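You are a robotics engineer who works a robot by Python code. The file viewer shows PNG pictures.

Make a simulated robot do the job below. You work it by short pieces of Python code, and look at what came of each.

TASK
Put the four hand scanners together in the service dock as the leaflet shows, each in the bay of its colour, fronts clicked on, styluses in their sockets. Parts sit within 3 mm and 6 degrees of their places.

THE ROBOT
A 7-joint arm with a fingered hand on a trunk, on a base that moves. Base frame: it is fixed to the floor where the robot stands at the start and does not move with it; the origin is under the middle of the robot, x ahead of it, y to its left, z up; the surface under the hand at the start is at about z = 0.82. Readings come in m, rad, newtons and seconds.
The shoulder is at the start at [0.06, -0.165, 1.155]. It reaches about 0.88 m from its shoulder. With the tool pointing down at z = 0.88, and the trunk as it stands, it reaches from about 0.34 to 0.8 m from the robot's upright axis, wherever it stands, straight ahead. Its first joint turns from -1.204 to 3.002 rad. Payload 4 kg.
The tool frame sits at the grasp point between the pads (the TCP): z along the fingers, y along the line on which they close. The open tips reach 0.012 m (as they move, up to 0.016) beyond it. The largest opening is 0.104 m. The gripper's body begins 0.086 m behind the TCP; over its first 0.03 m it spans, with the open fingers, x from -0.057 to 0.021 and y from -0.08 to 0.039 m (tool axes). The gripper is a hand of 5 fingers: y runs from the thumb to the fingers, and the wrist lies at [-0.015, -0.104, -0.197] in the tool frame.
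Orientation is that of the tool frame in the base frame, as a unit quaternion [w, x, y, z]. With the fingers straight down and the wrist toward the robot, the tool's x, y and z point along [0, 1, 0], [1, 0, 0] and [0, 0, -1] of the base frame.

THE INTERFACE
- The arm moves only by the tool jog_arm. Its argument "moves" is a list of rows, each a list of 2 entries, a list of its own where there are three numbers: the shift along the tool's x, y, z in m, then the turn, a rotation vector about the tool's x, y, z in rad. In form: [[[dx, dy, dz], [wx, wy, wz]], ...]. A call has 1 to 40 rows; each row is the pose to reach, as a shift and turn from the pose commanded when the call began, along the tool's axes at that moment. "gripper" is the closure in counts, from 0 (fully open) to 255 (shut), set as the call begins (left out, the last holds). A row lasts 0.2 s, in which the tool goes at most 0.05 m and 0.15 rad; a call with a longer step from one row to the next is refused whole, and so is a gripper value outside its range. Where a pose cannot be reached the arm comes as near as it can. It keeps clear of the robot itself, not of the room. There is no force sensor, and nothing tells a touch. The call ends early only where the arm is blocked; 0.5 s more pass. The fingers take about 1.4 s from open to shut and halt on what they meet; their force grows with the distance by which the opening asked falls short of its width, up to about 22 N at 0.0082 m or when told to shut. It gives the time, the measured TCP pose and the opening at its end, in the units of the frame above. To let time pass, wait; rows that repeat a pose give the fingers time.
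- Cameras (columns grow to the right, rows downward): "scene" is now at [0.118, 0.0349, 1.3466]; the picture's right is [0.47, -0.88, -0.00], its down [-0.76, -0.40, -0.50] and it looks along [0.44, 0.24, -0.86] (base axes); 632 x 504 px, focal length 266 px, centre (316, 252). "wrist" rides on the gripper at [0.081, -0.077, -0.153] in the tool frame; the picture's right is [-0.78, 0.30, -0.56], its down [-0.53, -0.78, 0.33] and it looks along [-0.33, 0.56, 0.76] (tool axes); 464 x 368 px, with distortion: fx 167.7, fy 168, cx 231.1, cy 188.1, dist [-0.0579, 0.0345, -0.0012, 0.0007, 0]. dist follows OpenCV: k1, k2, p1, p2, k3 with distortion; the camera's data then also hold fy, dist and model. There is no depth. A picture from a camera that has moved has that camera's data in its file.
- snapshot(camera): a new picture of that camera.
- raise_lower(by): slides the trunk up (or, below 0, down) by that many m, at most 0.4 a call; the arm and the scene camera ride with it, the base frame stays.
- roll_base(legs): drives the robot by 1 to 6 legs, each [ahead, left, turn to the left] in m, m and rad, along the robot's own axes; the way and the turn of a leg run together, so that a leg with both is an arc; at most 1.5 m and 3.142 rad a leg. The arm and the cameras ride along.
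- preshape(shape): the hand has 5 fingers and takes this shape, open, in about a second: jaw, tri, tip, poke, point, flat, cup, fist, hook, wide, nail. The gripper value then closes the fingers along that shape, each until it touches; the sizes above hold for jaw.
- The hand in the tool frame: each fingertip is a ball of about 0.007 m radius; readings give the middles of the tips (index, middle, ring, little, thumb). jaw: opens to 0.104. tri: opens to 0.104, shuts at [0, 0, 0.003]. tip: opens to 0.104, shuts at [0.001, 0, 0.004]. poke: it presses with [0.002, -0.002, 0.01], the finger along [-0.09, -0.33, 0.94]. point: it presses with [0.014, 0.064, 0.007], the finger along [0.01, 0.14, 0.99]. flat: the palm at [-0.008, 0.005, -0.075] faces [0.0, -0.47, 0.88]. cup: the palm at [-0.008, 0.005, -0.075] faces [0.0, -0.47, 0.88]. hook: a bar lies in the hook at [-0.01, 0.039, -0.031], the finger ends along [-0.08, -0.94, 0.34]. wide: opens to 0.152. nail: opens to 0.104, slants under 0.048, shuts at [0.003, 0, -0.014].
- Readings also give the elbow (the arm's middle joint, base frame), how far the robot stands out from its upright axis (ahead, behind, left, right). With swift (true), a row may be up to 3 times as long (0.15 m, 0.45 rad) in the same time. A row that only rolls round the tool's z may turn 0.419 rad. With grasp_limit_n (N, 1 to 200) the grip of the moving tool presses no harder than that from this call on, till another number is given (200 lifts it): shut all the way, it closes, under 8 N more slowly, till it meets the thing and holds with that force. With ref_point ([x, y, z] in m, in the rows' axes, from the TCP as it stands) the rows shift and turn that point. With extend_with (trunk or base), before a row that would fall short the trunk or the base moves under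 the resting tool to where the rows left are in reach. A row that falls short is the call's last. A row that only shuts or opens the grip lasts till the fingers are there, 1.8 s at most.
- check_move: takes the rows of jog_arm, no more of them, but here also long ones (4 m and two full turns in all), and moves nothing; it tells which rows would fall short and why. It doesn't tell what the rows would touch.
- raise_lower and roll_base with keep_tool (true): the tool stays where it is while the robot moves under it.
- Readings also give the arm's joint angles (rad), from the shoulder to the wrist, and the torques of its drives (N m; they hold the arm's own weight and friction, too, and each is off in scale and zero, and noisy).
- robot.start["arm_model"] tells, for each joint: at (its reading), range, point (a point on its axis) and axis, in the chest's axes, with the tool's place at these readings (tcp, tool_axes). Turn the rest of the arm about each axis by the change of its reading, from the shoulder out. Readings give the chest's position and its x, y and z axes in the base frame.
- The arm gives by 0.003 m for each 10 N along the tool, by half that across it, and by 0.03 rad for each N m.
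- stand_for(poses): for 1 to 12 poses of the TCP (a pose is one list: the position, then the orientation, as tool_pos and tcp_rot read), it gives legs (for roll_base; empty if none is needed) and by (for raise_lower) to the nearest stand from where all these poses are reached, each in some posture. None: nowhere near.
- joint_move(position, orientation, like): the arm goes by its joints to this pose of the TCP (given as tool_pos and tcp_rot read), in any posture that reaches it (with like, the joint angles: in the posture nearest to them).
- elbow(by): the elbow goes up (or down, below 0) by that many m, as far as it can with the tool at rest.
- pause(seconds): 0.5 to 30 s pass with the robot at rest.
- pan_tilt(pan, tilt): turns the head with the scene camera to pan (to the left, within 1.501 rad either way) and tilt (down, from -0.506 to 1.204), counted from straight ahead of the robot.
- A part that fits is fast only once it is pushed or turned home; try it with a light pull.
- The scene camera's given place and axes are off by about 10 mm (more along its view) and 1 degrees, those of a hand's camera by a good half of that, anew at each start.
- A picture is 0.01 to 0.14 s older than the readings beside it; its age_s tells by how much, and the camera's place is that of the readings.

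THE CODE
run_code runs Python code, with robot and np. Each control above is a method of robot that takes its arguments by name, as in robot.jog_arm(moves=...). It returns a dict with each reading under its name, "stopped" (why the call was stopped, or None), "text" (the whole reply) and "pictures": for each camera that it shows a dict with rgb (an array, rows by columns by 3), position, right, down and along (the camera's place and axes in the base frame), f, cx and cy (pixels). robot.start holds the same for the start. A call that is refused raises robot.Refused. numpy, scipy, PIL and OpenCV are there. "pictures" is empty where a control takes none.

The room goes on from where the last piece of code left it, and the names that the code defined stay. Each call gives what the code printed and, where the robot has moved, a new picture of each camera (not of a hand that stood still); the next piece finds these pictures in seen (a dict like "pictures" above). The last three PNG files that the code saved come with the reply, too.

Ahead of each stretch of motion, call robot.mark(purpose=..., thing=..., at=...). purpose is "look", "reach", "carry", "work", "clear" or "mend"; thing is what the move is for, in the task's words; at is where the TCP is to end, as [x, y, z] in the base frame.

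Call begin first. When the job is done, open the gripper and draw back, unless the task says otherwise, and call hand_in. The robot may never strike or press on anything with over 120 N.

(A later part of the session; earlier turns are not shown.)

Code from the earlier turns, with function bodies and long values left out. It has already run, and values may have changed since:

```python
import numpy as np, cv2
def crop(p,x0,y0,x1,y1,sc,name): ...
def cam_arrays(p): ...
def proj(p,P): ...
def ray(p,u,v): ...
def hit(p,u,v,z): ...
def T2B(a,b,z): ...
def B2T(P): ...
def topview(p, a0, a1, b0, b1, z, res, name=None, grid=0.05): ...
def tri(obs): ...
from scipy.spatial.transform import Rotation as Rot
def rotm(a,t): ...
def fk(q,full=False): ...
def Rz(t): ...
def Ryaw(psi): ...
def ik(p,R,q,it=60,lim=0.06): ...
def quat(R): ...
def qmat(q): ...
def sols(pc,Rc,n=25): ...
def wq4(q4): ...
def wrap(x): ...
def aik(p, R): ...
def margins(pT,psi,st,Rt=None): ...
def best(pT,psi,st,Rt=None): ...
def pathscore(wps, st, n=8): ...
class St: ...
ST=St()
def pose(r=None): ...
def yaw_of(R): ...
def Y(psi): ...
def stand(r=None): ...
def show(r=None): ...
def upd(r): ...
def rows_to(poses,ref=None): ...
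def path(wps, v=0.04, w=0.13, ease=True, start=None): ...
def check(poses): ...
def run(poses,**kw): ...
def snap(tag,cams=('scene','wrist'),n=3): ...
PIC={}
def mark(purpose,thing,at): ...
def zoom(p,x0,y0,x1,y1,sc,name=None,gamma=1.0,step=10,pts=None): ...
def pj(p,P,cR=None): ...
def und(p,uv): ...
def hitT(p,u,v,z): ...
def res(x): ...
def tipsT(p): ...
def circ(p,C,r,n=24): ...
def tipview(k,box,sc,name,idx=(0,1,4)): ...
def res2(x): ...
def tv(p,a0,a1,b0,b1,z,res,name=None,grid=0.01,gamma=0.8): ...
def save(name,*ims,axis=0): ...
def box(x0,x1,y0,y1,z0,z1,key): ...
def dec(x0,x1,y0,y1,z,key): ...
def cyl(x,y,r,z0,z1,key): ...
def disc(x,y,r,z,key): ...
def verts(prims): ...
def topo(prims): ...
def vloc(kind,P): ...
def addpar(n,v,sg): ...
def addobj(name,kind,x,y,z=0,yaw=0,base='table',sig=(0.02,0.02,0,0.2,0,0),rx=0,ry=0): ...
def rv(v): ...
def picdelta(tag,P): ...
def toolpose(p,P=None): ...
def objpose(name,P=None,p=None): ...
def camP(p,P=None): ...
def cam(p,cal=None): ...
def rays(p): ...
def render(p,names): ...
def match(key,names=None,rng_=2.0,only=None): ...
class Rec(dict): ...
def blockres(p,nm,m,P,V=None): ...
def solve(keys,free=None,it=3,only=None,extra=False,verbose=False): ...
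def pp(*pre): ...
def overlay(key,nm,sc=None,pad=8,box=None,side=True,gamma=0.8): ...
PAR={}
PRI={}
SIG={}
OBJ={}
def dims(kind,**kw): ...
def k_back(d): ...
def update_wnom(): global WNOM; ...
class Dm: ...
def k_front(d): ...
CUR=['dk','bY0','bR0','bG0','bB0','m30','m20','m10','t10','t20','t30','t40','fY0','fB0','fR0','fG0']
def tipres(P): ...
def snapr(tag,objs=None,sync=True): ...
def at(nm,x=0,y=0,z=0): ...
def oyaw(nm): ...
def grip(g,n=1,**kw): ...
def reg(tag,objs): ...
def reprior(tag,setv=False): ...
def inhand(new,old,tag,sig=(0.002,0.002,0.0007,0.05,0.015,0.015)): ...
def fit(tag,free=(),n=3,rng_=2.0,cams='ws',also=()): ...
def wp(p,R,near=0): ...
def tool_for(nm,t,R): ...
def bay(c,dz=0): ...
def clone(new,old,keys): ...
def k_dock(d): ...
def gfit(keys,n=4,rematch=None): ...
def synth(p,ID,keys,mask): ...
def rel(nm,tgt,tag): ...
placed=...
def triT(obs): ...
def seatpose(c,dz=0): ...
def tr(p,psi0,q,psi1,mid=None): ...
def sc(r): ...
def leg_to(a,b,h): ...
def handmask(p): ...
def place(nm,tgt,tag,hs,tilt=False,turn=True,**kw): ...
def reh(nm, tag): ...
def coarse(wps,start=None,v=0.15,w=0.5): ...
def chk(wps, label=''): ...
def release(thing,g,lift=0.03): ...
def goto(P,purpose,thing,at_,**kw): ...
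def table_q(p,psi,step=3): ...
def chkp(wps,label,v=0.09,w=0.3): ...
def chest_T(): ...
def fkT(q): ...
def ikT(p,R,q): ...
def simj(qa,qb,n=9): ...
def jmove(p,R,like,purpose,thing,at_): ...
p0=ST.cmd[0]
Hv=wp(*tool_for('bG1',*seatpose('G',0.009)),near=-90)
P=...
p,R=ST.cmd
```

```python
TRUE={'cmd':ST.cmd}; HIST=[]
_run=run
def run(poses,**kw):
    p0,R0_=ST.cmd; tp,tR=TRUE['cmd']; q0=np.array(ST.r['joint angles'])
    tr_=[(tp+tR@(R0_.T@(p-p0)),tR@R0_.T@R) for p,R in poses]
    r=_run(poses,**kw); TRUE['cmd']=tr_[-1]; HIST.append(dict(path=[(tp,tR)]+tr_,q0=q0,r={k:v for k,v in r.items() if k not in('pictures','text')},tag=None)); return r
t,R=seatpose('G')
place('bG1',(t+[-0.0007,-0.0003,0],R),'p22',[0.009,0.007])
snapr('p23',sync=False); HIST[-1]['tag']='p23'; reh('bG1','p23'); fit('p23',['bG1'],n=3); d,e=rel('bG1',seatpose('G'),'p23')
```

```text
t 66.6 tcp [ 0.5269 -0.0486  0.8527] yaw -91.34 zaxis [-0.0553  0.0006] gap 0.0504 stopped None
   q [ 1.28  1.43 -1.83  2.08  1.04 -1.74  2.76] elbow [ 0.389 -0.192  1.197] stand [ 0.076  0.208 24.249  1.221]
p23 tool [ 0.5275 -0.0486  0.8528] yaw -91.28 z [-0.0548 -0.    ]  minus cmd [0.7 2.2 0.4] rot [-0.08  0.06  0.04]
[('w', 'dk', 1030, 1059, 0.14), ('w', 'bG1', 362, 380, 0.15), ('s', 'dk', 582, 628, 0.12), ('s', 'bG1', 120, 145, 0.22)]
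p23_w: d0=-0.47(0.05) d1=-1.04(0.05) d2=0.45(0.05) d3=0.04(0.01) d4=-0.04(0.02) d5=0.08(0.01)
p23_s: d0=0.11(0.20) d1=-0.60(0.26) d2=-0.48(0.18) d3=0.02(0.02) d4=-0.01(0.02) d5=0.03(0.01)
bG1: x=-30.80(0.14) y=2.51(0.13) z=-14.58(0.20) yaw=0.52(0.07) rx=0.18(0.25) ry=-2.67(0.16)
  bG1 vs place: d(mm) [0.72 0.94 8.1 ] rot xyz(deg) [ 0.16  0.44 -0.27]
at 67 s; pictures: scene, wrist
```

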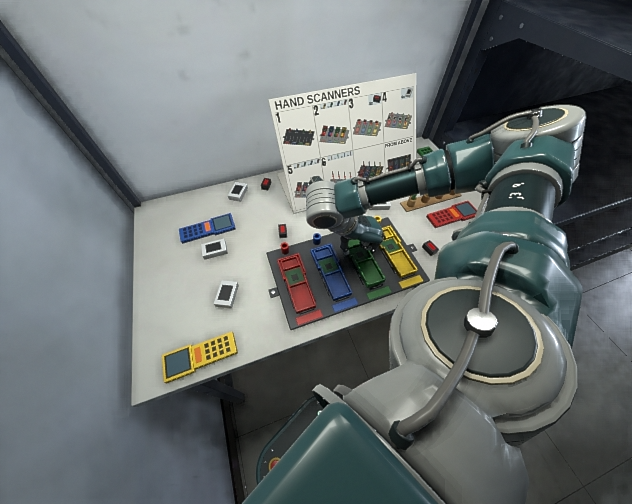

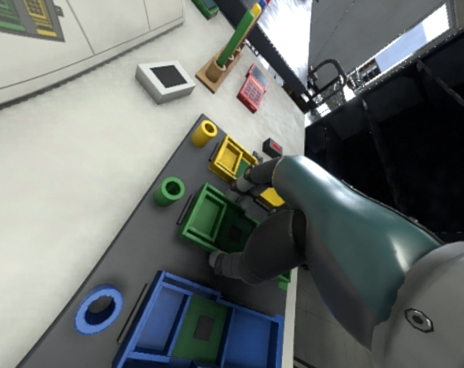

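```python
place('bG1',seatpose('G'),'p23',[0.0065,0.003,-0.0007],turn=False)
snapr('p24',sync=False); reh('bG1','p24'); fit('p24',['bG1'],n=3); d,e=rel('bG1',seatpose('G'),'p24')
```

```text
t 67.4 tcp [ 0.5265 -0.0504  0.8446] yaw -91.34 zaxis [-0.0553  0.0006] gap 0.0506 stopped None
   q [ 1.26  1.43 -1.84  2.07  1.03 -1.72  2.76] elbow [ 0.392 -0.192  1.198] stand [ 0.076  0.208 24.257  1.222]
p24 tool [ 0.5267 -0.0505  0.8451] yaw -91.21 z [-0.0562  0.0015]  minus cmd [-0.2  0.   0.6] rot [ 0.05  0.12 -0.02]
[('w', 'dk', 1071, 1100, 0.14), ('w', 'bG1', 343, 359, 0.14), ('s', 'dk', 586, 628, 0.12), ('s', 'bG1', 122, 138, 0.16)]
p24_w: d0=-1.06(0.05) d1=-0.98(0.05) d2=0.31(0.05) d3=-0.06(0.01) d4=-0.15(0.02) d5=0.00(0.01)
p24_s: d0=0.26(0.20) d1=-0.68(0.27) d2=-0.61(0.18) d3=0.02(0.02) d4=-0.01(0.02) d5=0.02(0.01)
bG1: x=-30.38(0.14) y=2.54(0.13) z=-14.67(0.22) yaw=0.35(0.07) rx=0.16(0.25) ry=-2.94(0.18)
  bG1 vs place: d(mm) [-0.57 -1.02  0.54] rot xyz(deg) [ 0.13  0.13 -0.45]
at 67 s; pictures: scene, wrist
```

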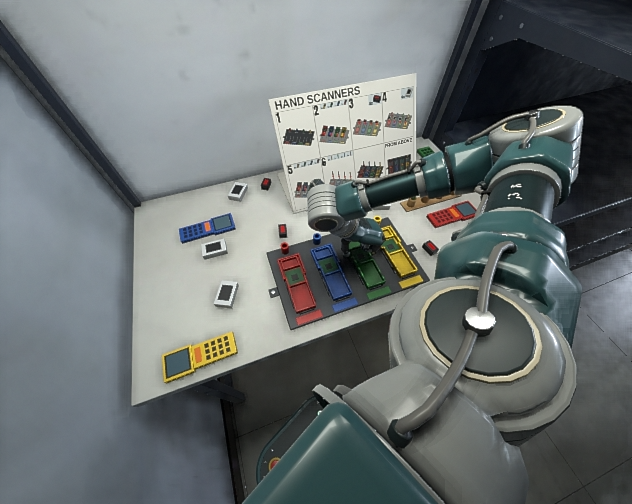

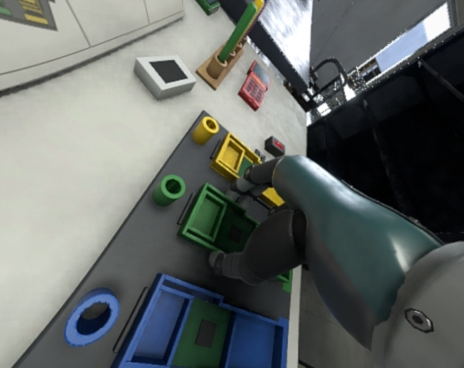

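```python
release('green back shell',84,0.04)
placed('bG','bG1','dk',0,-0.5*PAR['dock.p']-0.0005)
p0=ST.cmd[0]; G=at('m20',0,0,0.0186); psi=oyaw('m20'); print(G,psi)
W1=[(p0[0],p0[1],0.875,-91),(0.56,-0.01,0.895,-72)]
W2=[(G[0]-0.003,G[1]-0.003,0.885,psi),(G[0],G[1],0.862,psi)]
P=path(W1+W2+[(*G,psi),(G[0],G[1],0.885,psi),(0.5525,0.132,0.885,90),(0.5525,0.132,0.855,90)],v=0.045,w=0.145); print(len(P)); check(P)
goto(path(W1+W2[:1],v=0.04,w=0.14),'reach','scan module',G)
r=upd(robot.preshape(shape='tip')); print(r['fingertips'],r['finger_gap'])
run(path(W2[1:],v=0.012),gripper=122); print(ST.r['fingertips'])
snapr('p25'); HIST[-1]['tag']='p25'; fit('p25',['bG','m20'])
save('a.png',overlay('p25_w',None,box=(0,0,464,368),sc=3,side=False))
```

```text
t 68.9 tcp [ 0.5256 -0.05    0.845 ] yaw -91.34 zaxis [-0.0558 -0.0013] gap 0.0711 stopped None
   q [ 1.26  1.43 -1.84  2.07  1.03 -1.72  2.76] elbow [ 0.392 -0.192  1.198] stand [ 0.076  0.208 24.249  1.221]
   tips [[0.009, 0.0422, 0.0044], [-0.0091, 0.042, 0.0041], [-0.0253, -0.0057, -0.0567], [-0.0361, -0.0077, -0.0633], [-0.0005, -0.0421, 0.0034]]
[0.667  0.1186 0.8415] -12.736597774525665
27
would fall short: row 26, 27 (row 26: joint 6, 7 at its end (1 is at the shoulder); short by 0.008 m and 3.107 rad; another posture of the arm reaches the last pose; with extend_with the robot looks for a place from which the rows are in reach)
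fingertips at the last pose, as now bent (base frame): [[0.42, 0.388, 0.85], [0.437, 0.396, 0.85], [0.471, 0.359, 0.912], [0.482, 0.362, 0.918], [0.464, 0.315, 0.852]]
t 72.0 tcp [0.6654 0.1147 0.8856] yaw -12.93 zaxis [-0.0027  0.0009] gap 0.0711 stopped None
   q [ 1.45  1.24 -1.86  2.02  0.67 -1.24  1.7 ] elbow [ 0.442 -0.15   1.197] stand [ 0.078  0.209 24.249  1.217]
[[0.0014, 0.0564, 0.0032], [-0.0087, -0.0041, -0.0417], [-0.0249, -0.0073, -0.0562], [-0.0359, -0.0078, -0.0622], [-0.0003, -0.0592, 0.0013]] 0.0944
t 74.3 tcp [0.6664 0.1181 0.862 ] yaw -12.93 zaxis [-0.0036  0.0027] gap 0.0556 stopped None
   q [ 1.41  1.2  -1.9   1.97  0.62 -1.2   1.75] elbow [ 0.449 -0.142  1.192] stand [ 0.078  0.208 24.249  1.22 ]
[[0.0007, 0.0327, 0.0036], [-0.0089, -0.0037, -0.0473], [-0.0261, -0.0065, -0.0548], [-0.0359, -0.0078, -0.0622], [-0.0002, -0.0357, 0.0025]]
p25 tool [0.6667 0.118  0.8625] yaw -13.01 z [-0.0045  0.0006]  minus cmd [-0.4 -0.5  0.5] rot [ 0.04  0.26 -0.28]
[('w', 'dk', 536, 562, 0.13), ('w', 'bG', 239, 243, 0.09), ('w', 'm20', 72, 73, 0.09), ('s', 'dk', 749, 776, 0.12), ('s', 'bG', 302, 305, 0.09)]
p25_w: d0=-0.44(0.06) d1=-0.07(0.06) d2=-0.85(0.03) d3=0.09(0.02) d4=-0.07(0.02) d5=0.11(0.01)
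p25_s: d0=0.04(0.21) d1=-0.71(0.26) d2=-0.60(0.18) d3=0.04(0.02) d4=-0.03(0.02) d5=0.02(0.01)
bG: x=-0.45(0.06) y=-45.75(0.09) yaw=-0.52(0.09)
m20: x=666.73(0.15) y=118.33(0.12) yaw=-12.76(0.62)
at 74 s; pictures: scene, wrist, a.png
```

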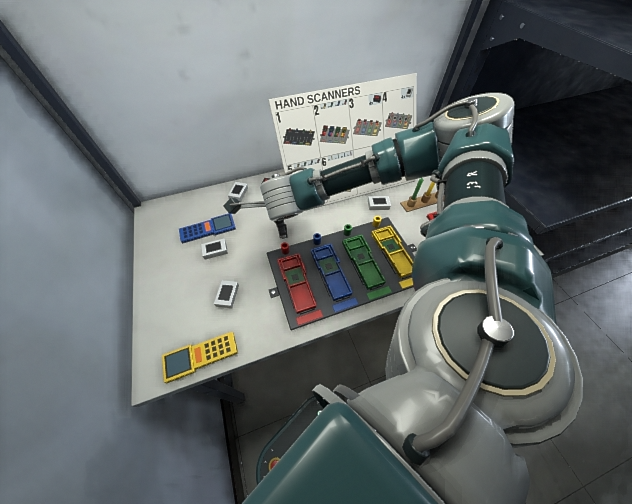

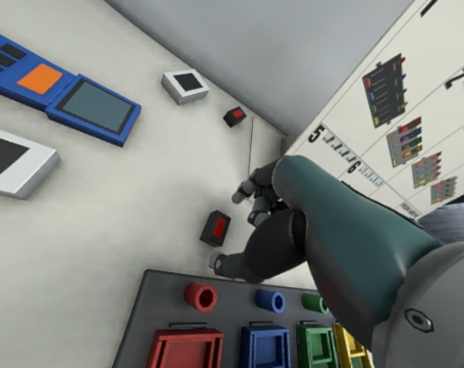

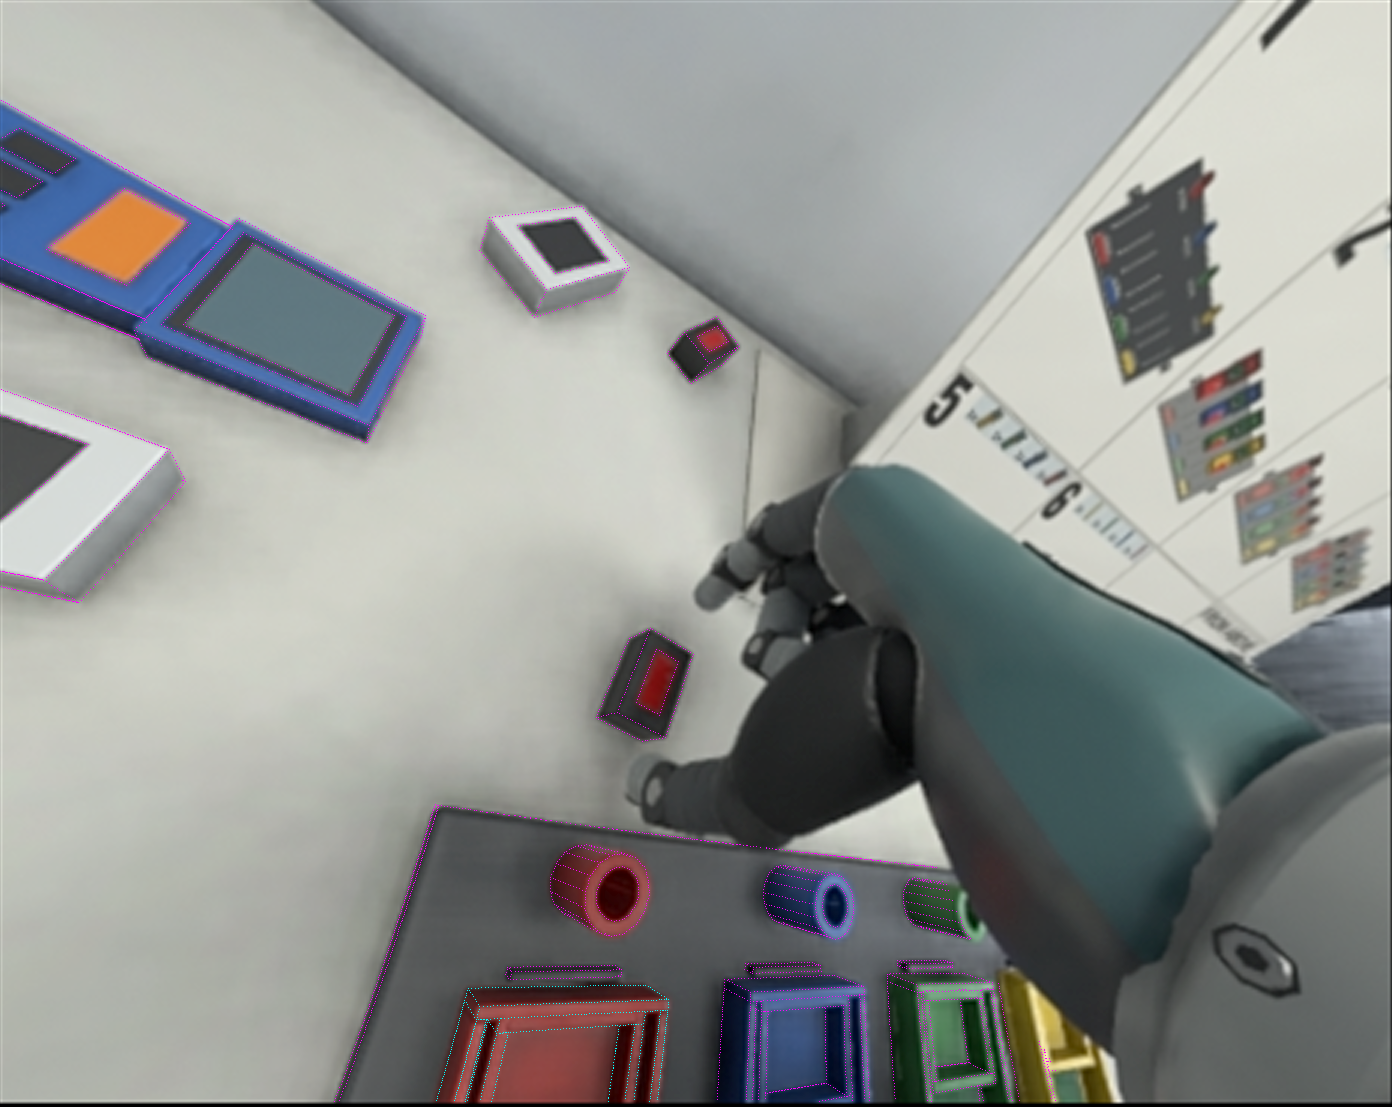

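```python
def rows_to(poses,ref=None):
    p0,R0_=ref or ST.cmd; out=[]; prev=np.zeros(3)
    for p,R in poses:
        v=Rot.from_matrix(R0_.T@R).as_rotvec(); a=np.linalg.norm(v)
        if a>1e-6:
            alt=v/a*(a-2*np.pi)
            if np.linalg.norm(alt-prev)<np.linalg.norm(v-prev): v=alt
        prev=v; out.append([[float(x) for x in R0_.T@(p-p0)],[float(x) for x in v]])
    return out
ST.cmd=toolpose(PIC['p25_w'])
G=at('m20',0,0,0.0180); psi=oyaw('m20'); G=G+Y(psi)@np.array([-0.0003,0.0005,0])
check(path([(*G,psi),(G[0],G[1],0.875,psi),(0.62,0.125,0.89,25),(0.5525,0.132,0.88,90),(0.5525,0.132,0.855,90)],v=0.045,w=0.145))
goto(path([(*G,psi)],v=0.012),'reach','scan module',G)
grip(255,grasp_limit_n=8)
snapr('p26',sync=False); fit('p26',['m20'],n=3)
inhand('m21','m20','p26',sig=(0.002,0.002,0.001,0.06,0.04,0.04)); pp('m21')
save('a.png',overlay('p26_w',None,box=(185,180,275,280),sc=8,side=True))
```

```text
every row is in reach
fingertips at the last pose, as now bent (base frame): [[0.433, 0.384, 0.85], [0.456, 0.355, 0.901], [0.472, 0.359, 0.909], [0.482, 0.362, 0.916], [0.462, 0.322, 0.851]]
t 75.6 tcp [0.6683 0.1187 0.8402] yaw -12.84 zaxis [ 0.0027 -0.0009] gap 0.0523 stopped None
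   q [ 1.36  1.18 -1.9   1.93  0.57 -1.17  1.8 ] elbow [ 0.454 -0.136  1.184] stand [ 0.078  0.208 24.249  1.22 ]
t 77.3 tcp [0.6682 0.1184 0.8403] yaw -12.93 zaxis [ 0.0027 -0.0009] gap 0.0318 stopped None
   q [ 1.36  1.18 -1.9   1.93  0.57 -1.17  1.8 ] elbow [ 0.454 -0.136  1.184] stand [ 0.078  0.208 24.249  1.22 ]
   tips [[-0.0001, 0.0235, 0.0033], [-0.0094, -0.0039, -0.0515], [-0.0241, -0.0064, -0.0598], [-0.0356, -0.0082, -0.0655], [-0.0011, -0.0235, 0.0026]]
p26 tool [0.6684 0.1184 0.8401] yaw -13.00 z [ 0.0036 -0.0013]  minus cmd [ 1.3  0.5 -0.8] rot [-0.08 -0.2  -0.24]
[('w', 'dk', 509, 556, 0.11), ('w', 'm20', 67, 67, 0.19), ('s', 'dk', 729, 762, 0.12)]
p26_w: d0=-0.59(0.05) d1=-1.17(0.05) d2=-0.06(0.03) d3=0.05(0.01) d4=-0.02(0.02) d5=0.05(0.01)
p26_s: d0=-0.01(0.21) d1=-0.72(0.26) d2=-0.52(0.18) d3=0.04(0.02) d4=-0.02(0.02) d5=0.02(0.01)
m20: x=668.64(0.25) y=117.52(0.14) yaw=-12.58(0.56)
m21: x=0.46(0.00) y=-0.39(0.00) z=-16.89(0.00) yaw=-89.64(0.00) rx=0.23(0.00) ry=0.02(0.00)
at 77 s; pictures: scene, wrist, a.png
```

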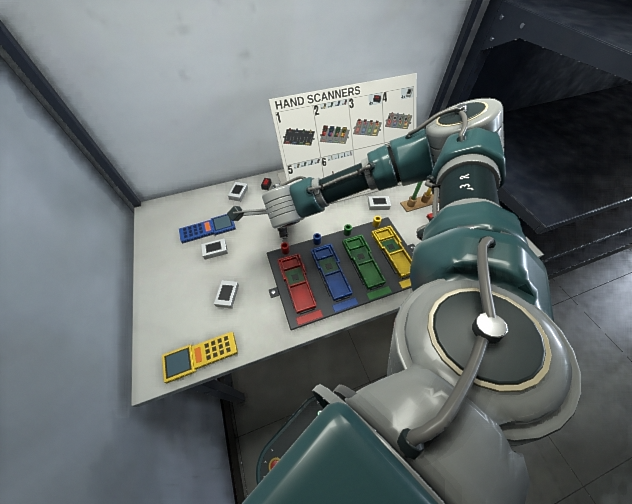

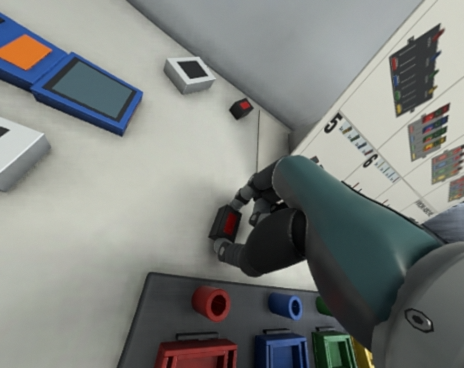

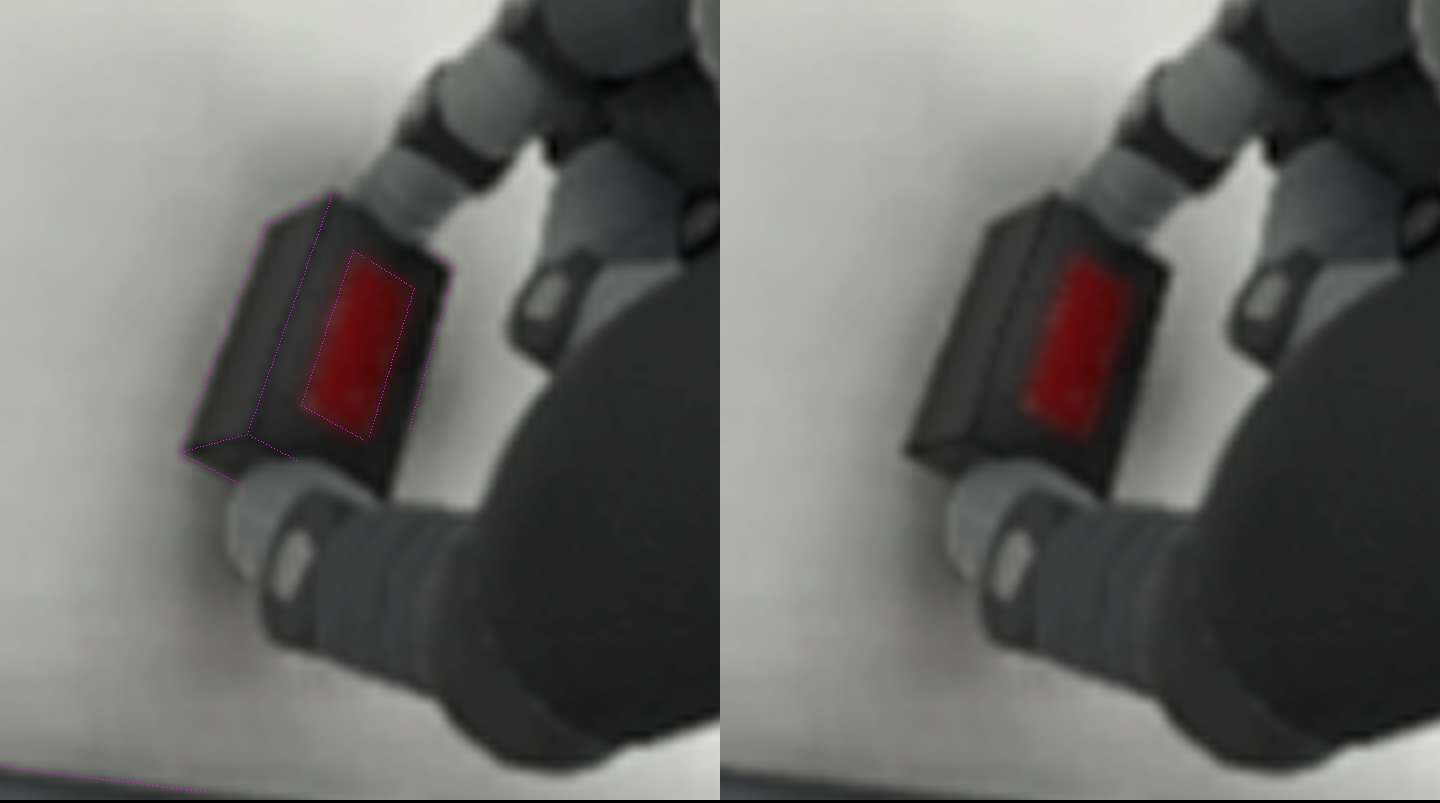

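```python
def pocket(c,yaw=90,dz=0):
    t,R=objpose('b'+c); return t+R@np.array([PAR['back.px'],0,PAR['back.f']+dz]),R@Rz(np.radians(yaw))
def batbay(c,yaw=0,dz=0):
    t,R=objpose('b'+c); x=(-PAR['back.L']/2+PAR['back.w']+PAR['back.dx'])/2; return t+R@np.array([x,0,PAR['back.f']+dz]),R@Rz(np.radians(yaw))
def level(nm):
    PAR[nm+'.rx']=PRI[nm+'.rx']=PAR[nm+'.ry']=PRI[nm+'.ry']=0
level('m21')
ST.cmd=toolpose(PIC['p26_w']); p0=ST.cmd[0]
Hv=wp(*tool_for('m21',*pocket('R',90,0.015)),near=90); print(np.round(Hv,4))
P=path([(p0[0],p0[1],0.868,-12),(0.635,0.123,0.895,15),(Hv[0],Hv[1],Hv[2]+0.02,*Hv[3:]),Hv],v=0.04,w=0.145)
goto(P,'carry','scan module',np.array(Hv[:3])-[0,0,0.011])
snapr('p27',sync=False); HIST[-1]['tag']='p27'; reh('m21','p27'); fit('p27',['m21','bR'],n=4); rel('m21',pocket('R'),'p27')
save('a.png',overlay('p27_w',None,box=(185,180,275,280),sc=8,side=True),overlay('p27_s','m21',pad=14,side=True))
```

```text
[ 0.5532  0.1305  0.8676 88.4969  0.      0.    ]
t 80.8 tcp [0.5539 0.1309 0.8677] yaw 88.41 zaxis [0.0005 0.0019] gap 0.0321 stopped None
   q [ 1.38  1.46 -1.86  1.96  1.91 -0.65 -0.93] elbow [ 0.385 -0.2    1.205] stand [ 0.078  0.208 24.253  1.22 ]
p27 tool [0.5538 0.1312 0.8682] yaw 88.41 z [-0.0009  0.0003]  minus cmd [0.6 0.7 0.5] rot [ 0.01  0.05 -0.08]
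[('w', 'dk', 557, 561, 0.17), ('w', 'bR', 636, 696, 0.22), ('w', 'm21', 50, 51, 0.16), ('s', 'dk', 553, 600, 0.12), ('s', 'bR', 280, 310, 0.13), ('s', 'm21', 18, 18, 0.16)]
p27_w: d0=0.52(0.09) d1=0.33(0.05) d2=-0.17(0.04) d3=-0.14(0.01) d4=-0.03(0.02) d5=0.07(0.01)
p27_s: d0=0.17(0.20) d1=-0.60(0.25) d2=-0.70(0.17) d3=0.03(0.02) d4=-0.02(0.02) d5=0.02(0.01)
m21: x=0.56(0.54) y=0.66(0.54) z=-16.56(0.81) yaw=-89.31(1.27) rx=0.11(1.84) ry=-0.16(1.50)
bR: x=-0.47(0.04) y=134.77(0.04) yaw=-0.55(0.05)
  m21 vs place: d(mm) [-0.11 -0.81 16.18] rot xyz(deg) [0.18 0.23 0.14]
at 81 s; pictures: scene, wrist, a.png
```

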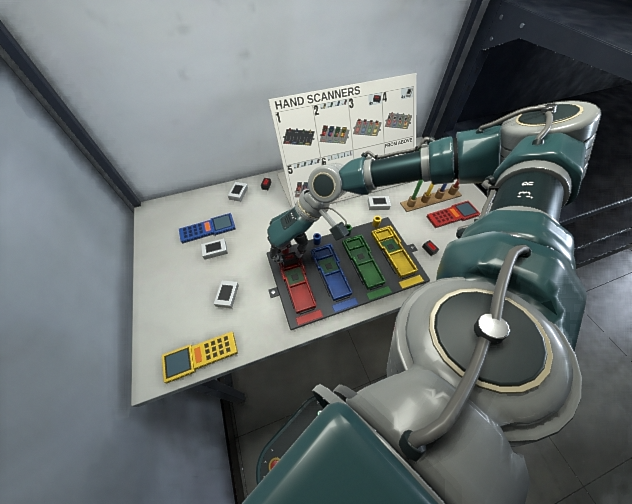

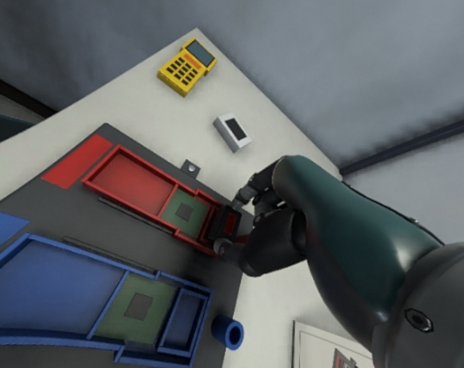

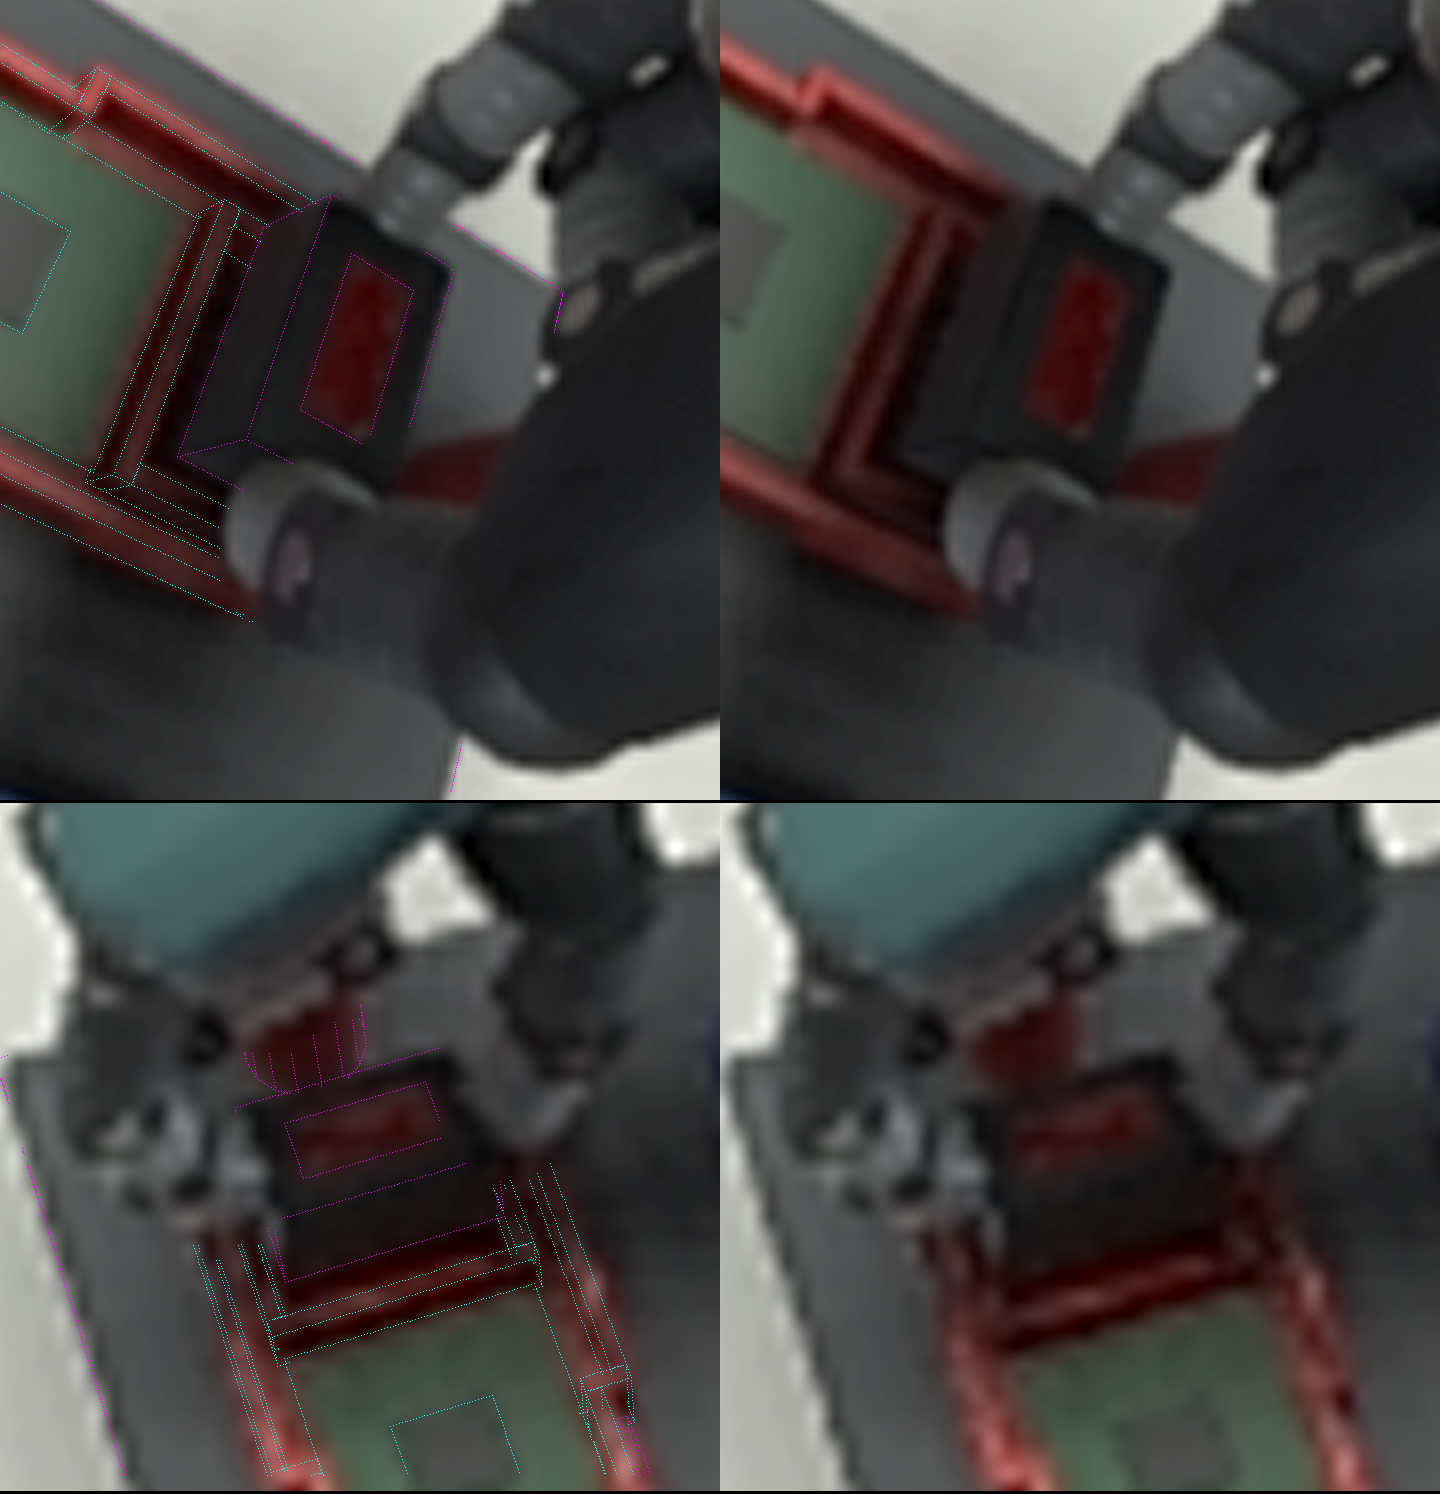

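```python
def tipy(r=None):
    t=np.array((r or ST.r)['fingertips']); f=t[:2][t[:2,2]>-0.02]; return -(f[:,1].mean()+t[4,1])/2
print(tipy(),tipy(PIC['p26_w']['r']),ST.r['fingertips'])
def held(nm,tags,z,sz=0.0004,st=0.02,extra=()):
    # one in-hand pose for several stops
    for t in tags:
        for c in 'ws':
            p=PIC[t+'_'+c]; p['objs']=[nm if o[:2]==nm[:2] else o for o in p['objs']]
    PRI[nm+'.y']=np.mean([tipy(PIC[t+'_w']['r']) for t in tags]); SIG[nm+'.y']=0.0005; PRI[nm+'.z']=z; SIG[nm+'.z']=sz; PRI[nm+'.rx']=PRI[nm+'.ry']=0; SIG[nm+'.rx']=SIG[nm+'.ry']=st
    ks=[t+'_'+c for t in tags for c in 'ws']
    for i in range(3):
        for k in ks: match(k,rng_=1.5)
        s_=solve(ks,free=ks+[nm]+list(extra),it=2)
    print([x for x in s_ if x[1]==nm]); pp(nm,*extra)
held('m21',['p26','p27'],-0.0169,extra=['bR']); rel('m21',pocket('R'),'p27')
```

```text
-0.0 -0.0 [[-0.0001, 0.0235, 0.0033], [-0.0097, -0.0022, -0.0589], [-0.026, -0.005, -0.0652], [-0.0378, -0.0064, -0.0706], [-0.0011, -0.0235, 0.0026]]
[('p26_w', 'm21', 68, 68, 0.18), ('p27_w', 'm21', 49, 51, 0.21), ('p27_s', 'm21', 17, 17, 0.18)]
m21: x=0.23(0.22) y=-0.04(0.27) z=-16.76(0.35) yaw=-89.72(0.55) rx=0.25(0.89) ry=1.37(0.66)
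bR: x=-0.35(0.03) y=134.76(0.03) yaw=-0.60(0.03)
  m21 vs place: d(mm) [ 0.63 -1.06 15.96] rot xyz(deg) [-1.34  0.38 -0.23]
at 81 s; pictures: none, as the robot has not moved
```

```python
NP=[28]
def look(nm,tgtf,extra=(),n=3,sync=False):
    tag='p%d'%NP[0]; NP[0]+=1; snapr(tag,sync=sync)
    if HIST and HIST[-1]['tag'] is None: HIST[-1]['tag']=tag
    if nm:
        if OBJ[nm]['base']=='tool': reh(nm,tag)
        fit(tag,[nm]+list(extra),n=n)
    else: fit(tag,list(extra),n=n)
    if tgtf: return (tag,)+rel(nm,tgtf(),tag)
    return tag
def tight(nm,s=0.0003,a=0.01):
    for n in 'xyz': SIG[nm+'.'+n]=s
    for n in ('yaw','rx','ry'): SIG[nm+'.'+n]=a
tight('m21')
place('m21',pocket('R'),'p27',[0.013,0.0112],turn=False)
tag,d,e=look('m21',lambda:pocket('R'))
if np.abs(d[:2]).max()<0.75:
    place('m21',pocket('R'),tag,[0.008,0.005],turn=False)
    tag,d,e=look('m21',lambda:pocket('R'))
save('a.png',overlay(tag+'_w',None,box=(185,180,275,280),sc=8,side=True))
```

```text
t 81.6 tcp [0.5537 0.131  0.8621] yaw 88.30 zaxis [0. 0.] gap 0.0321 stopped None
   q [ 1.37  1.45 -1.86  1.96  1.91 -0.64 -0.94] elbow [ 0.386 -0.198  1.204] stand [ 0.078  0.208 24.249  1.22 ]
p28 tool [0.5537 0.1302 0.8625] yaw 88.39 z [ 0.0027 -0.0021]  minus cmd [ 0.6 -1.1 -1.2] rot [ 0.01 -0.18 -0.09]
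[('w', 'dk', 551, 557, 0.17), ('w', 'm21', 46, 50, 0.19), ('s', 'dk', 530, 582, 0.11), ('s', 'm21', 6, 6, 0.38)]
p28_w: d0=-0.18(0.08) d1=1.73(0.04) d2=0.63(0.03) d3=-0.01(0.01) d4=0.09(0.02) d5=0.00(0.01)
p28_s: d0=0.11(0.20) d1=-0.67(0.25) d2=-0.61(0.17) d3=0.03(0.02) d4=-0.02(0.02) d5=0.03(0.01)
m21: x=0.42(0.18) y=0.06(0.26) z=-16.85(0.26) yaw=-89.65(0.48) rx=0.25(0.55) ry=1.25(0.53)
  m21 vs place: d(mm) [-0.3  -0.22 10.91] rot xyz(deg) [-1.31  0.39 -0.25]
t 82.3 tcp [0.5533 0.1303 0.8585] yaw 88.41 zaxis [ 0.0019 -0.0005] gap 0.0319 stopped None
   q [ 1.36  1.45 -1.86  1.95  1.92 -0.63 -0.95] elbow [ 0.386 -0.197  1.202] stand [ 0.078  0.208 24.249  1.22 ]
p29 tool [0.5534 0.1302 0.8579] yaw 88.45 z [ 0.0014 -0.0011]  minus cmd [ 0.1 -1.1  0.3] rot [ 0.07 -0.02  0.06]
[('w', 'dk', 550, 562, 0.17), ('w', 'm21', 32, 32, 0.13), ('s', 'dk', 530, 579, 0.13), ('s', 'm21', 7, 7, 0.45)]
p29_w: d0=-0.53(0.08) d1=0.80(0.04) d2=0.99(0.03) d3=-0.06(0.01) d4=0.02(0.02) d5=-0.02(0.01)
p29_s: d0=0.11(0.20) d1=-0.55(0.25) d2=-0.67(0.17) d3=0.03(0.02) d4=-0.02(0.02) d5=0.02(0.01)
m21: x=0.22(0.22) y=0.12(0.27) z=-16.77(0.27) yaw=-89.68(0.54) rx=0.23(0.55) ry=1.03(0.54)
  m21 vs place: d(mm) [-0.4   0.21  5.71] rot xyz(deg) [-1.1   0.37 -0.24]
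at 82 s; pictures: scene, wrist, a.png
```

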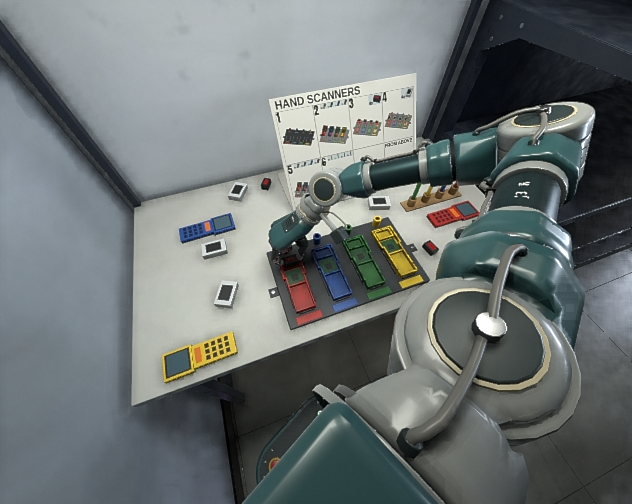

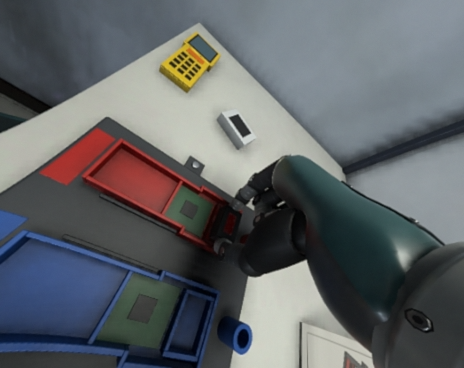

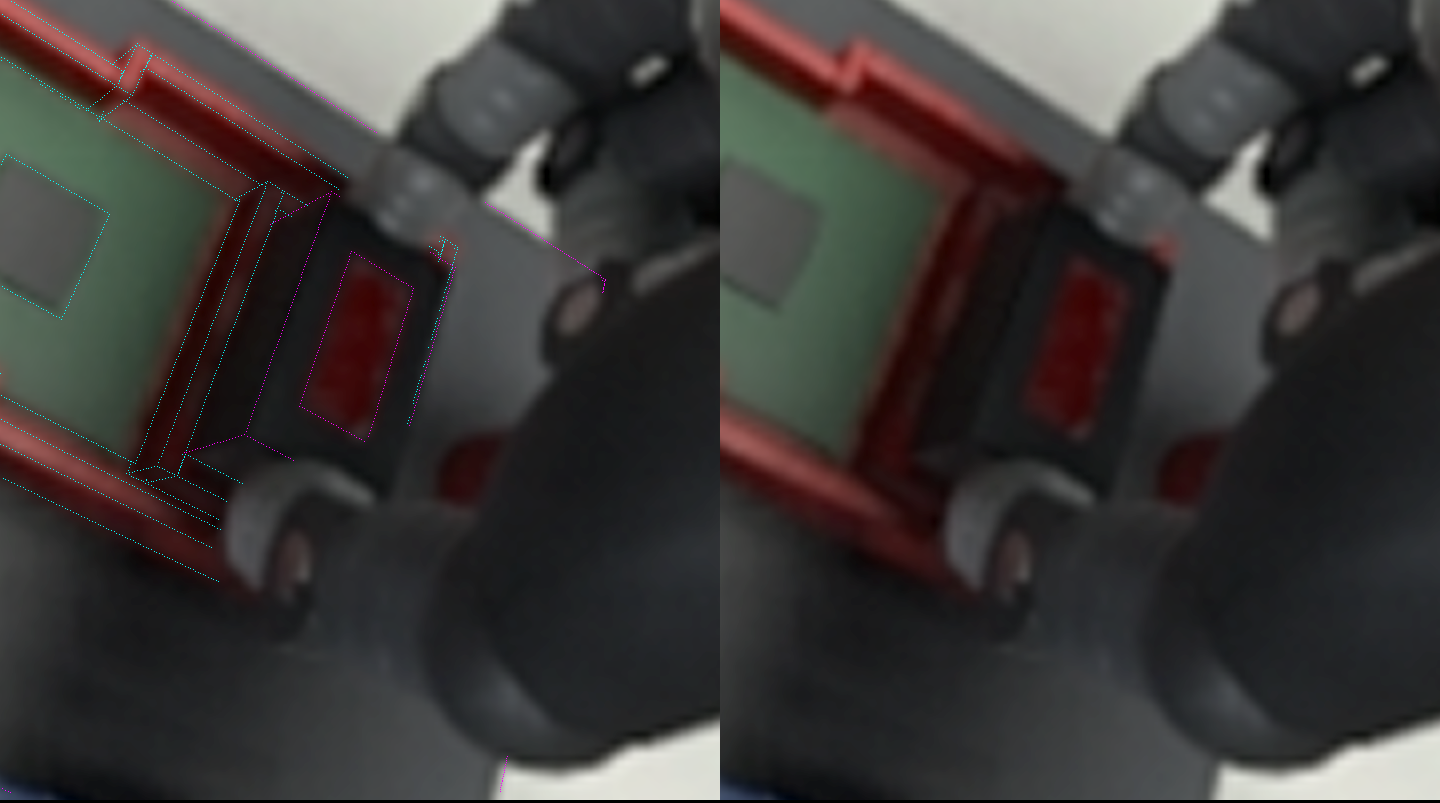

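```python
release('scan module',128,0.03)
addobj('mR','mod',PAR['back.px'],0,0,90,'bR',(0.001,0.001,0.003,0.04,0,0)); CUR[CUR.index('m21')]='mR'
tag=look('mR',None)
def enh(p,box,sc):
    im=zoom(p,*box,sc).astype(np.float32).mean(2); im=cv2.GaussianBlur(im,(0,0),sc*0.8)-cv2.GaussianBlur(im,(0,0),sc*10); return np.repeat(np.clip(128+im*18,0,255).astype(np.uint8)[...,None],3,2)
save('a.png',enh(PIC['p10_s'],(100,0,300,200),4),enh(PIC['start_w'],(100,0,300,120),4),axis=1)
save('b.png',zoom(PIC['p13_w'],0,0,280,160,5,gamma=0.8))
print('foot back-left',hitT(PIC['p13_w'],86,49,0.825),'support corner',hitT(PIC['p13_w'],138,34.5,0.825),hitT(PIC['p13_w'],221,106,0.825))
print('table back edge',hitT(PIC['p13_w'],0,46,0.823),hitT(PIC['p13_w'],100,22,0.823))
```

```text
t 83.9 tcp [0.5532 0.1302 0.8582] yaw 88.41 zaxis [ 0.0019 -0.0005] gap 0.0531 stopped None
   q [ 1.36  1.45 -1.86  1.95  1.92 -0.63 -0.95] elbow [ 0.386 -0.197  1.202] stand [ 0.078  0.208 24.257  1.22 ]
   tips [[0.0001, 0.0342, 0.0045], [-0.0082, -0.0044, -0.048], [-0.0252, -0.0066, -0.0557], [-0.0365, -0.0075, -0.0618], [0.0004, -0.0335, 0.0035]]
p30 tool [0.5532 0.1303 0.8576] yaw 88.45 z [ 0.0012 -0.0009]  minus cmd [-0.  -1.1 -0. ] rot [ 0.08 -0.    0.06]
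[('w', 'dk', 532, 555, 0.18), ('w', 'mR', 42, 46, 0.14), ('s', 'dk', 540, 601, 0.14), ('s', 'mR', 23, 27, 0.27)]
p30_w: d0=-0.48(0.08) d1=0.69(0.04) d2=0.68(0.04) d3=-0.07(0.01) d4=0.01(0.02) d5=-0.02(0.01)
p30_s: d0=0.02(0.20) d1=-0.63(0.26) d2=-0.66(0.17) d3=0.03(0.02) d4=-0.02(0.02) d5=0.01(0.01)
mR: x=57.01(0.65) y=0.98(0.60) z=2.69(1.12) yaw=92.10(1.26)
foot back-left [0.9133 0.0688 0.825 ] support corner [ 0.9049 -0.018   0.825 ] [ 0.7552 -0.0154  0.825 ]
table back edge [0.9335 0.1267 0.823 ] [0.9331 0.0136 0.823 ]
at 84 s; pictures: scene, wrist, a.png, b.png
```

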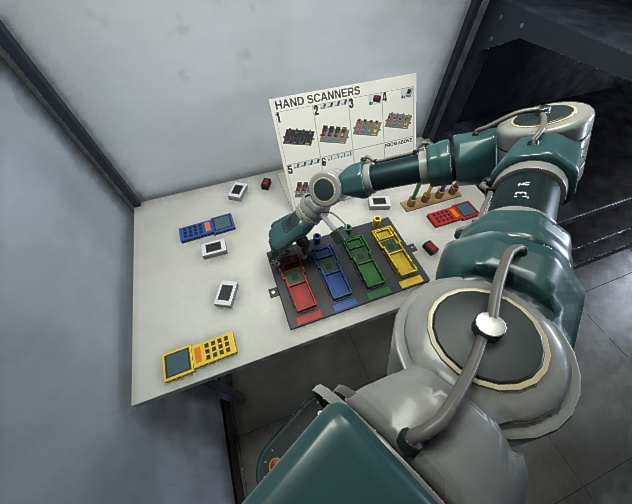

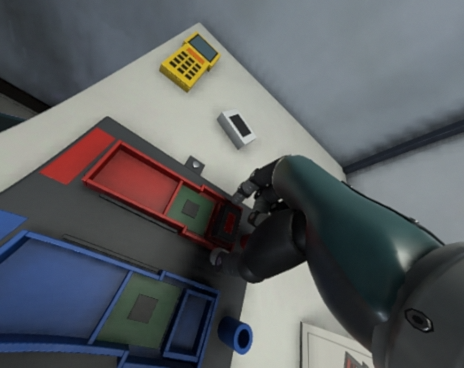

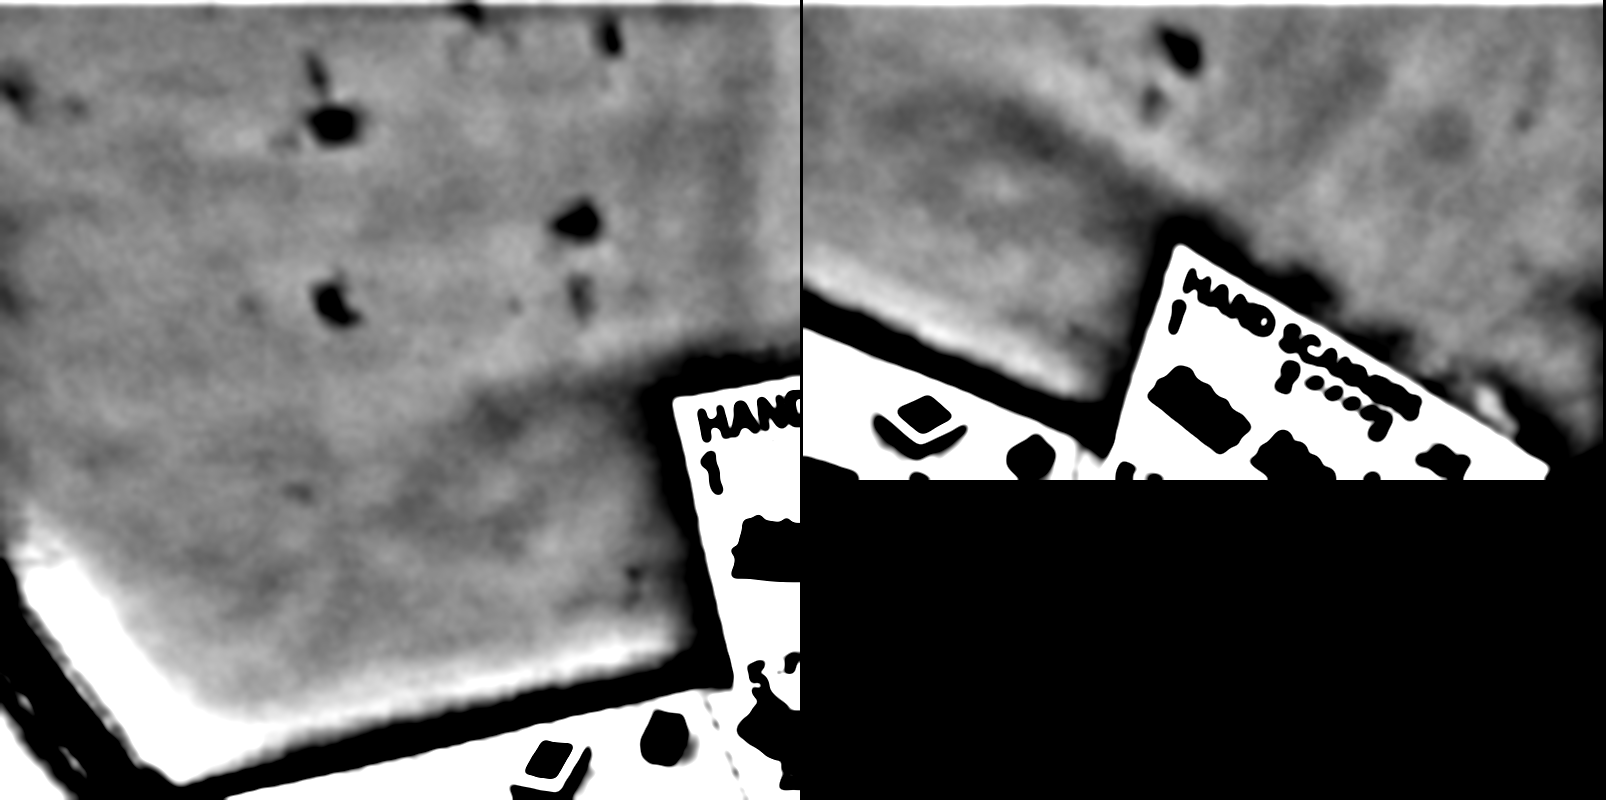

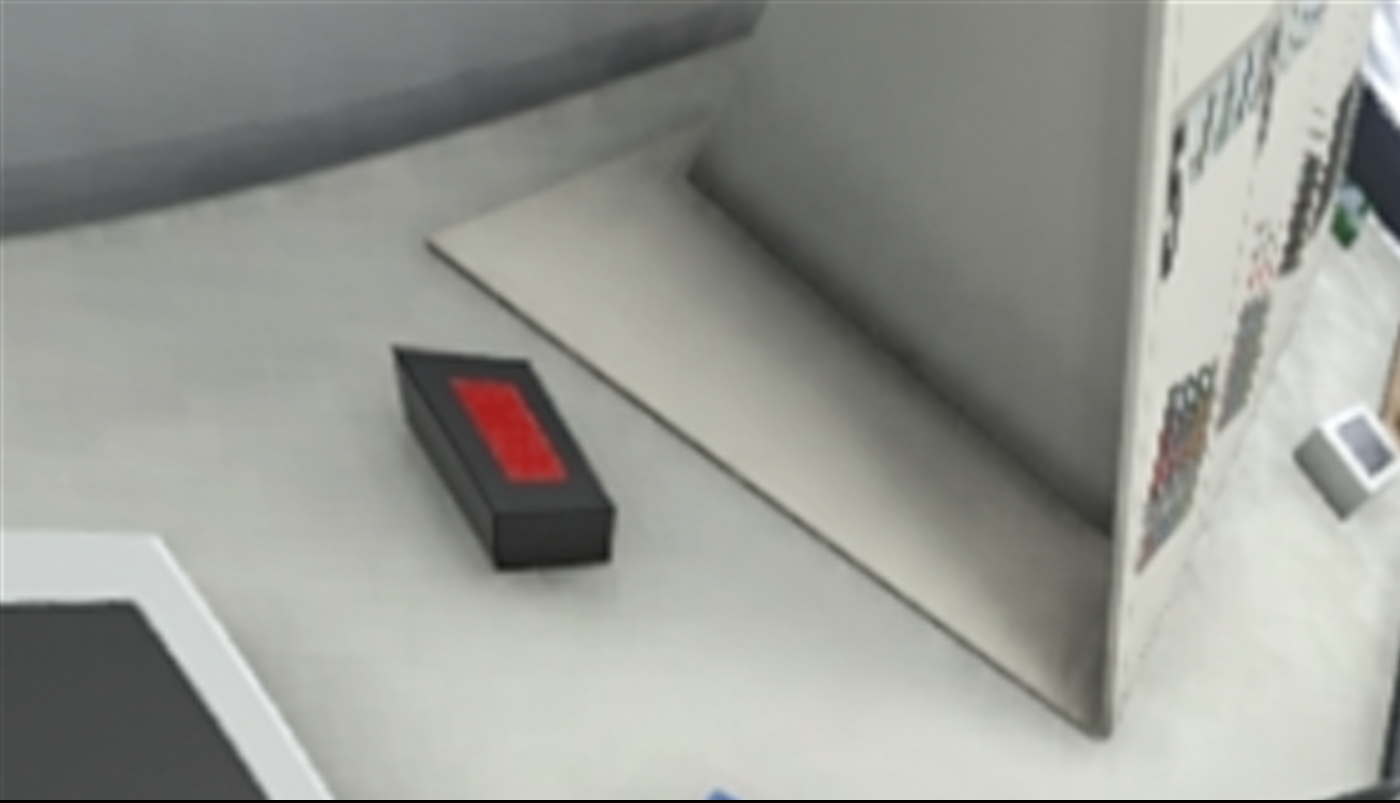

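```python
print(triT([('p10_s',244.5,55.5),('start_w',194.3,13)]),triT([('p10_s',245.3,74.5),('start_w',187.5,25.5)]))
for z0 in (0,0.002,0.004):
    PAR['mR.z']=PRI['mR.z']=z0; SIG['mR.z']=0; PAR['mR.x']=PAR['back.px']; PAR['mR.y']=0; PAR['mR.yaw']=np.pi/2
    for i in range(3):
        for k in ('p30_w','p30_s'): match(k,only=['mR'],rng_=2)
        s_=solve(['p30_w','p30_s'],free=['mR'],only=['mR'])
    print(z0,s_); pp('mR')
save('a.png',np.concatenate([zoom(PIC[k],190,190,260,260,10,gamma=0.55) for k in ('p29_w','p30_w')],1),np.concatenate([zoom(PIC[k],272,245,312,280,17.5,gamma=0.55) for k in ('p29_s','p30_s')],1))
```

```text
(array([0.8766, 0.1038, 1.1837]), [0.0004, 0.0004]) (array([1.0853, 0.0835, 1.062 ]), [0.0005, 0.0005])
0 [('p30_w', 'mR', 46, 49, 0.29), ('p30_s', 'mR', 22, 25, 0.25)]
mR: x=58.27(0.25) y=1.65(0.50) yaw=92.22(1.34)
0.002 [('p30_w', 'mR', 42, 47, 0.25), ('p30_s', 'mR', 23, 25, 0.32)]
mR: x=57.32(0.24) y=1.25(0.51) z=2.00(1.12) yaw=92.84(1.34)
0.004 [('p30_w', 'mR', 44, 47, 0.19), ('p30_s', 'mR', 24, 28, 0.31)]
mR: x=56.52(0.22) y=0.71(0.43) z=4.00(1.12) yaw=91.47(1.18)
at 84 s; pictures: a.png
```

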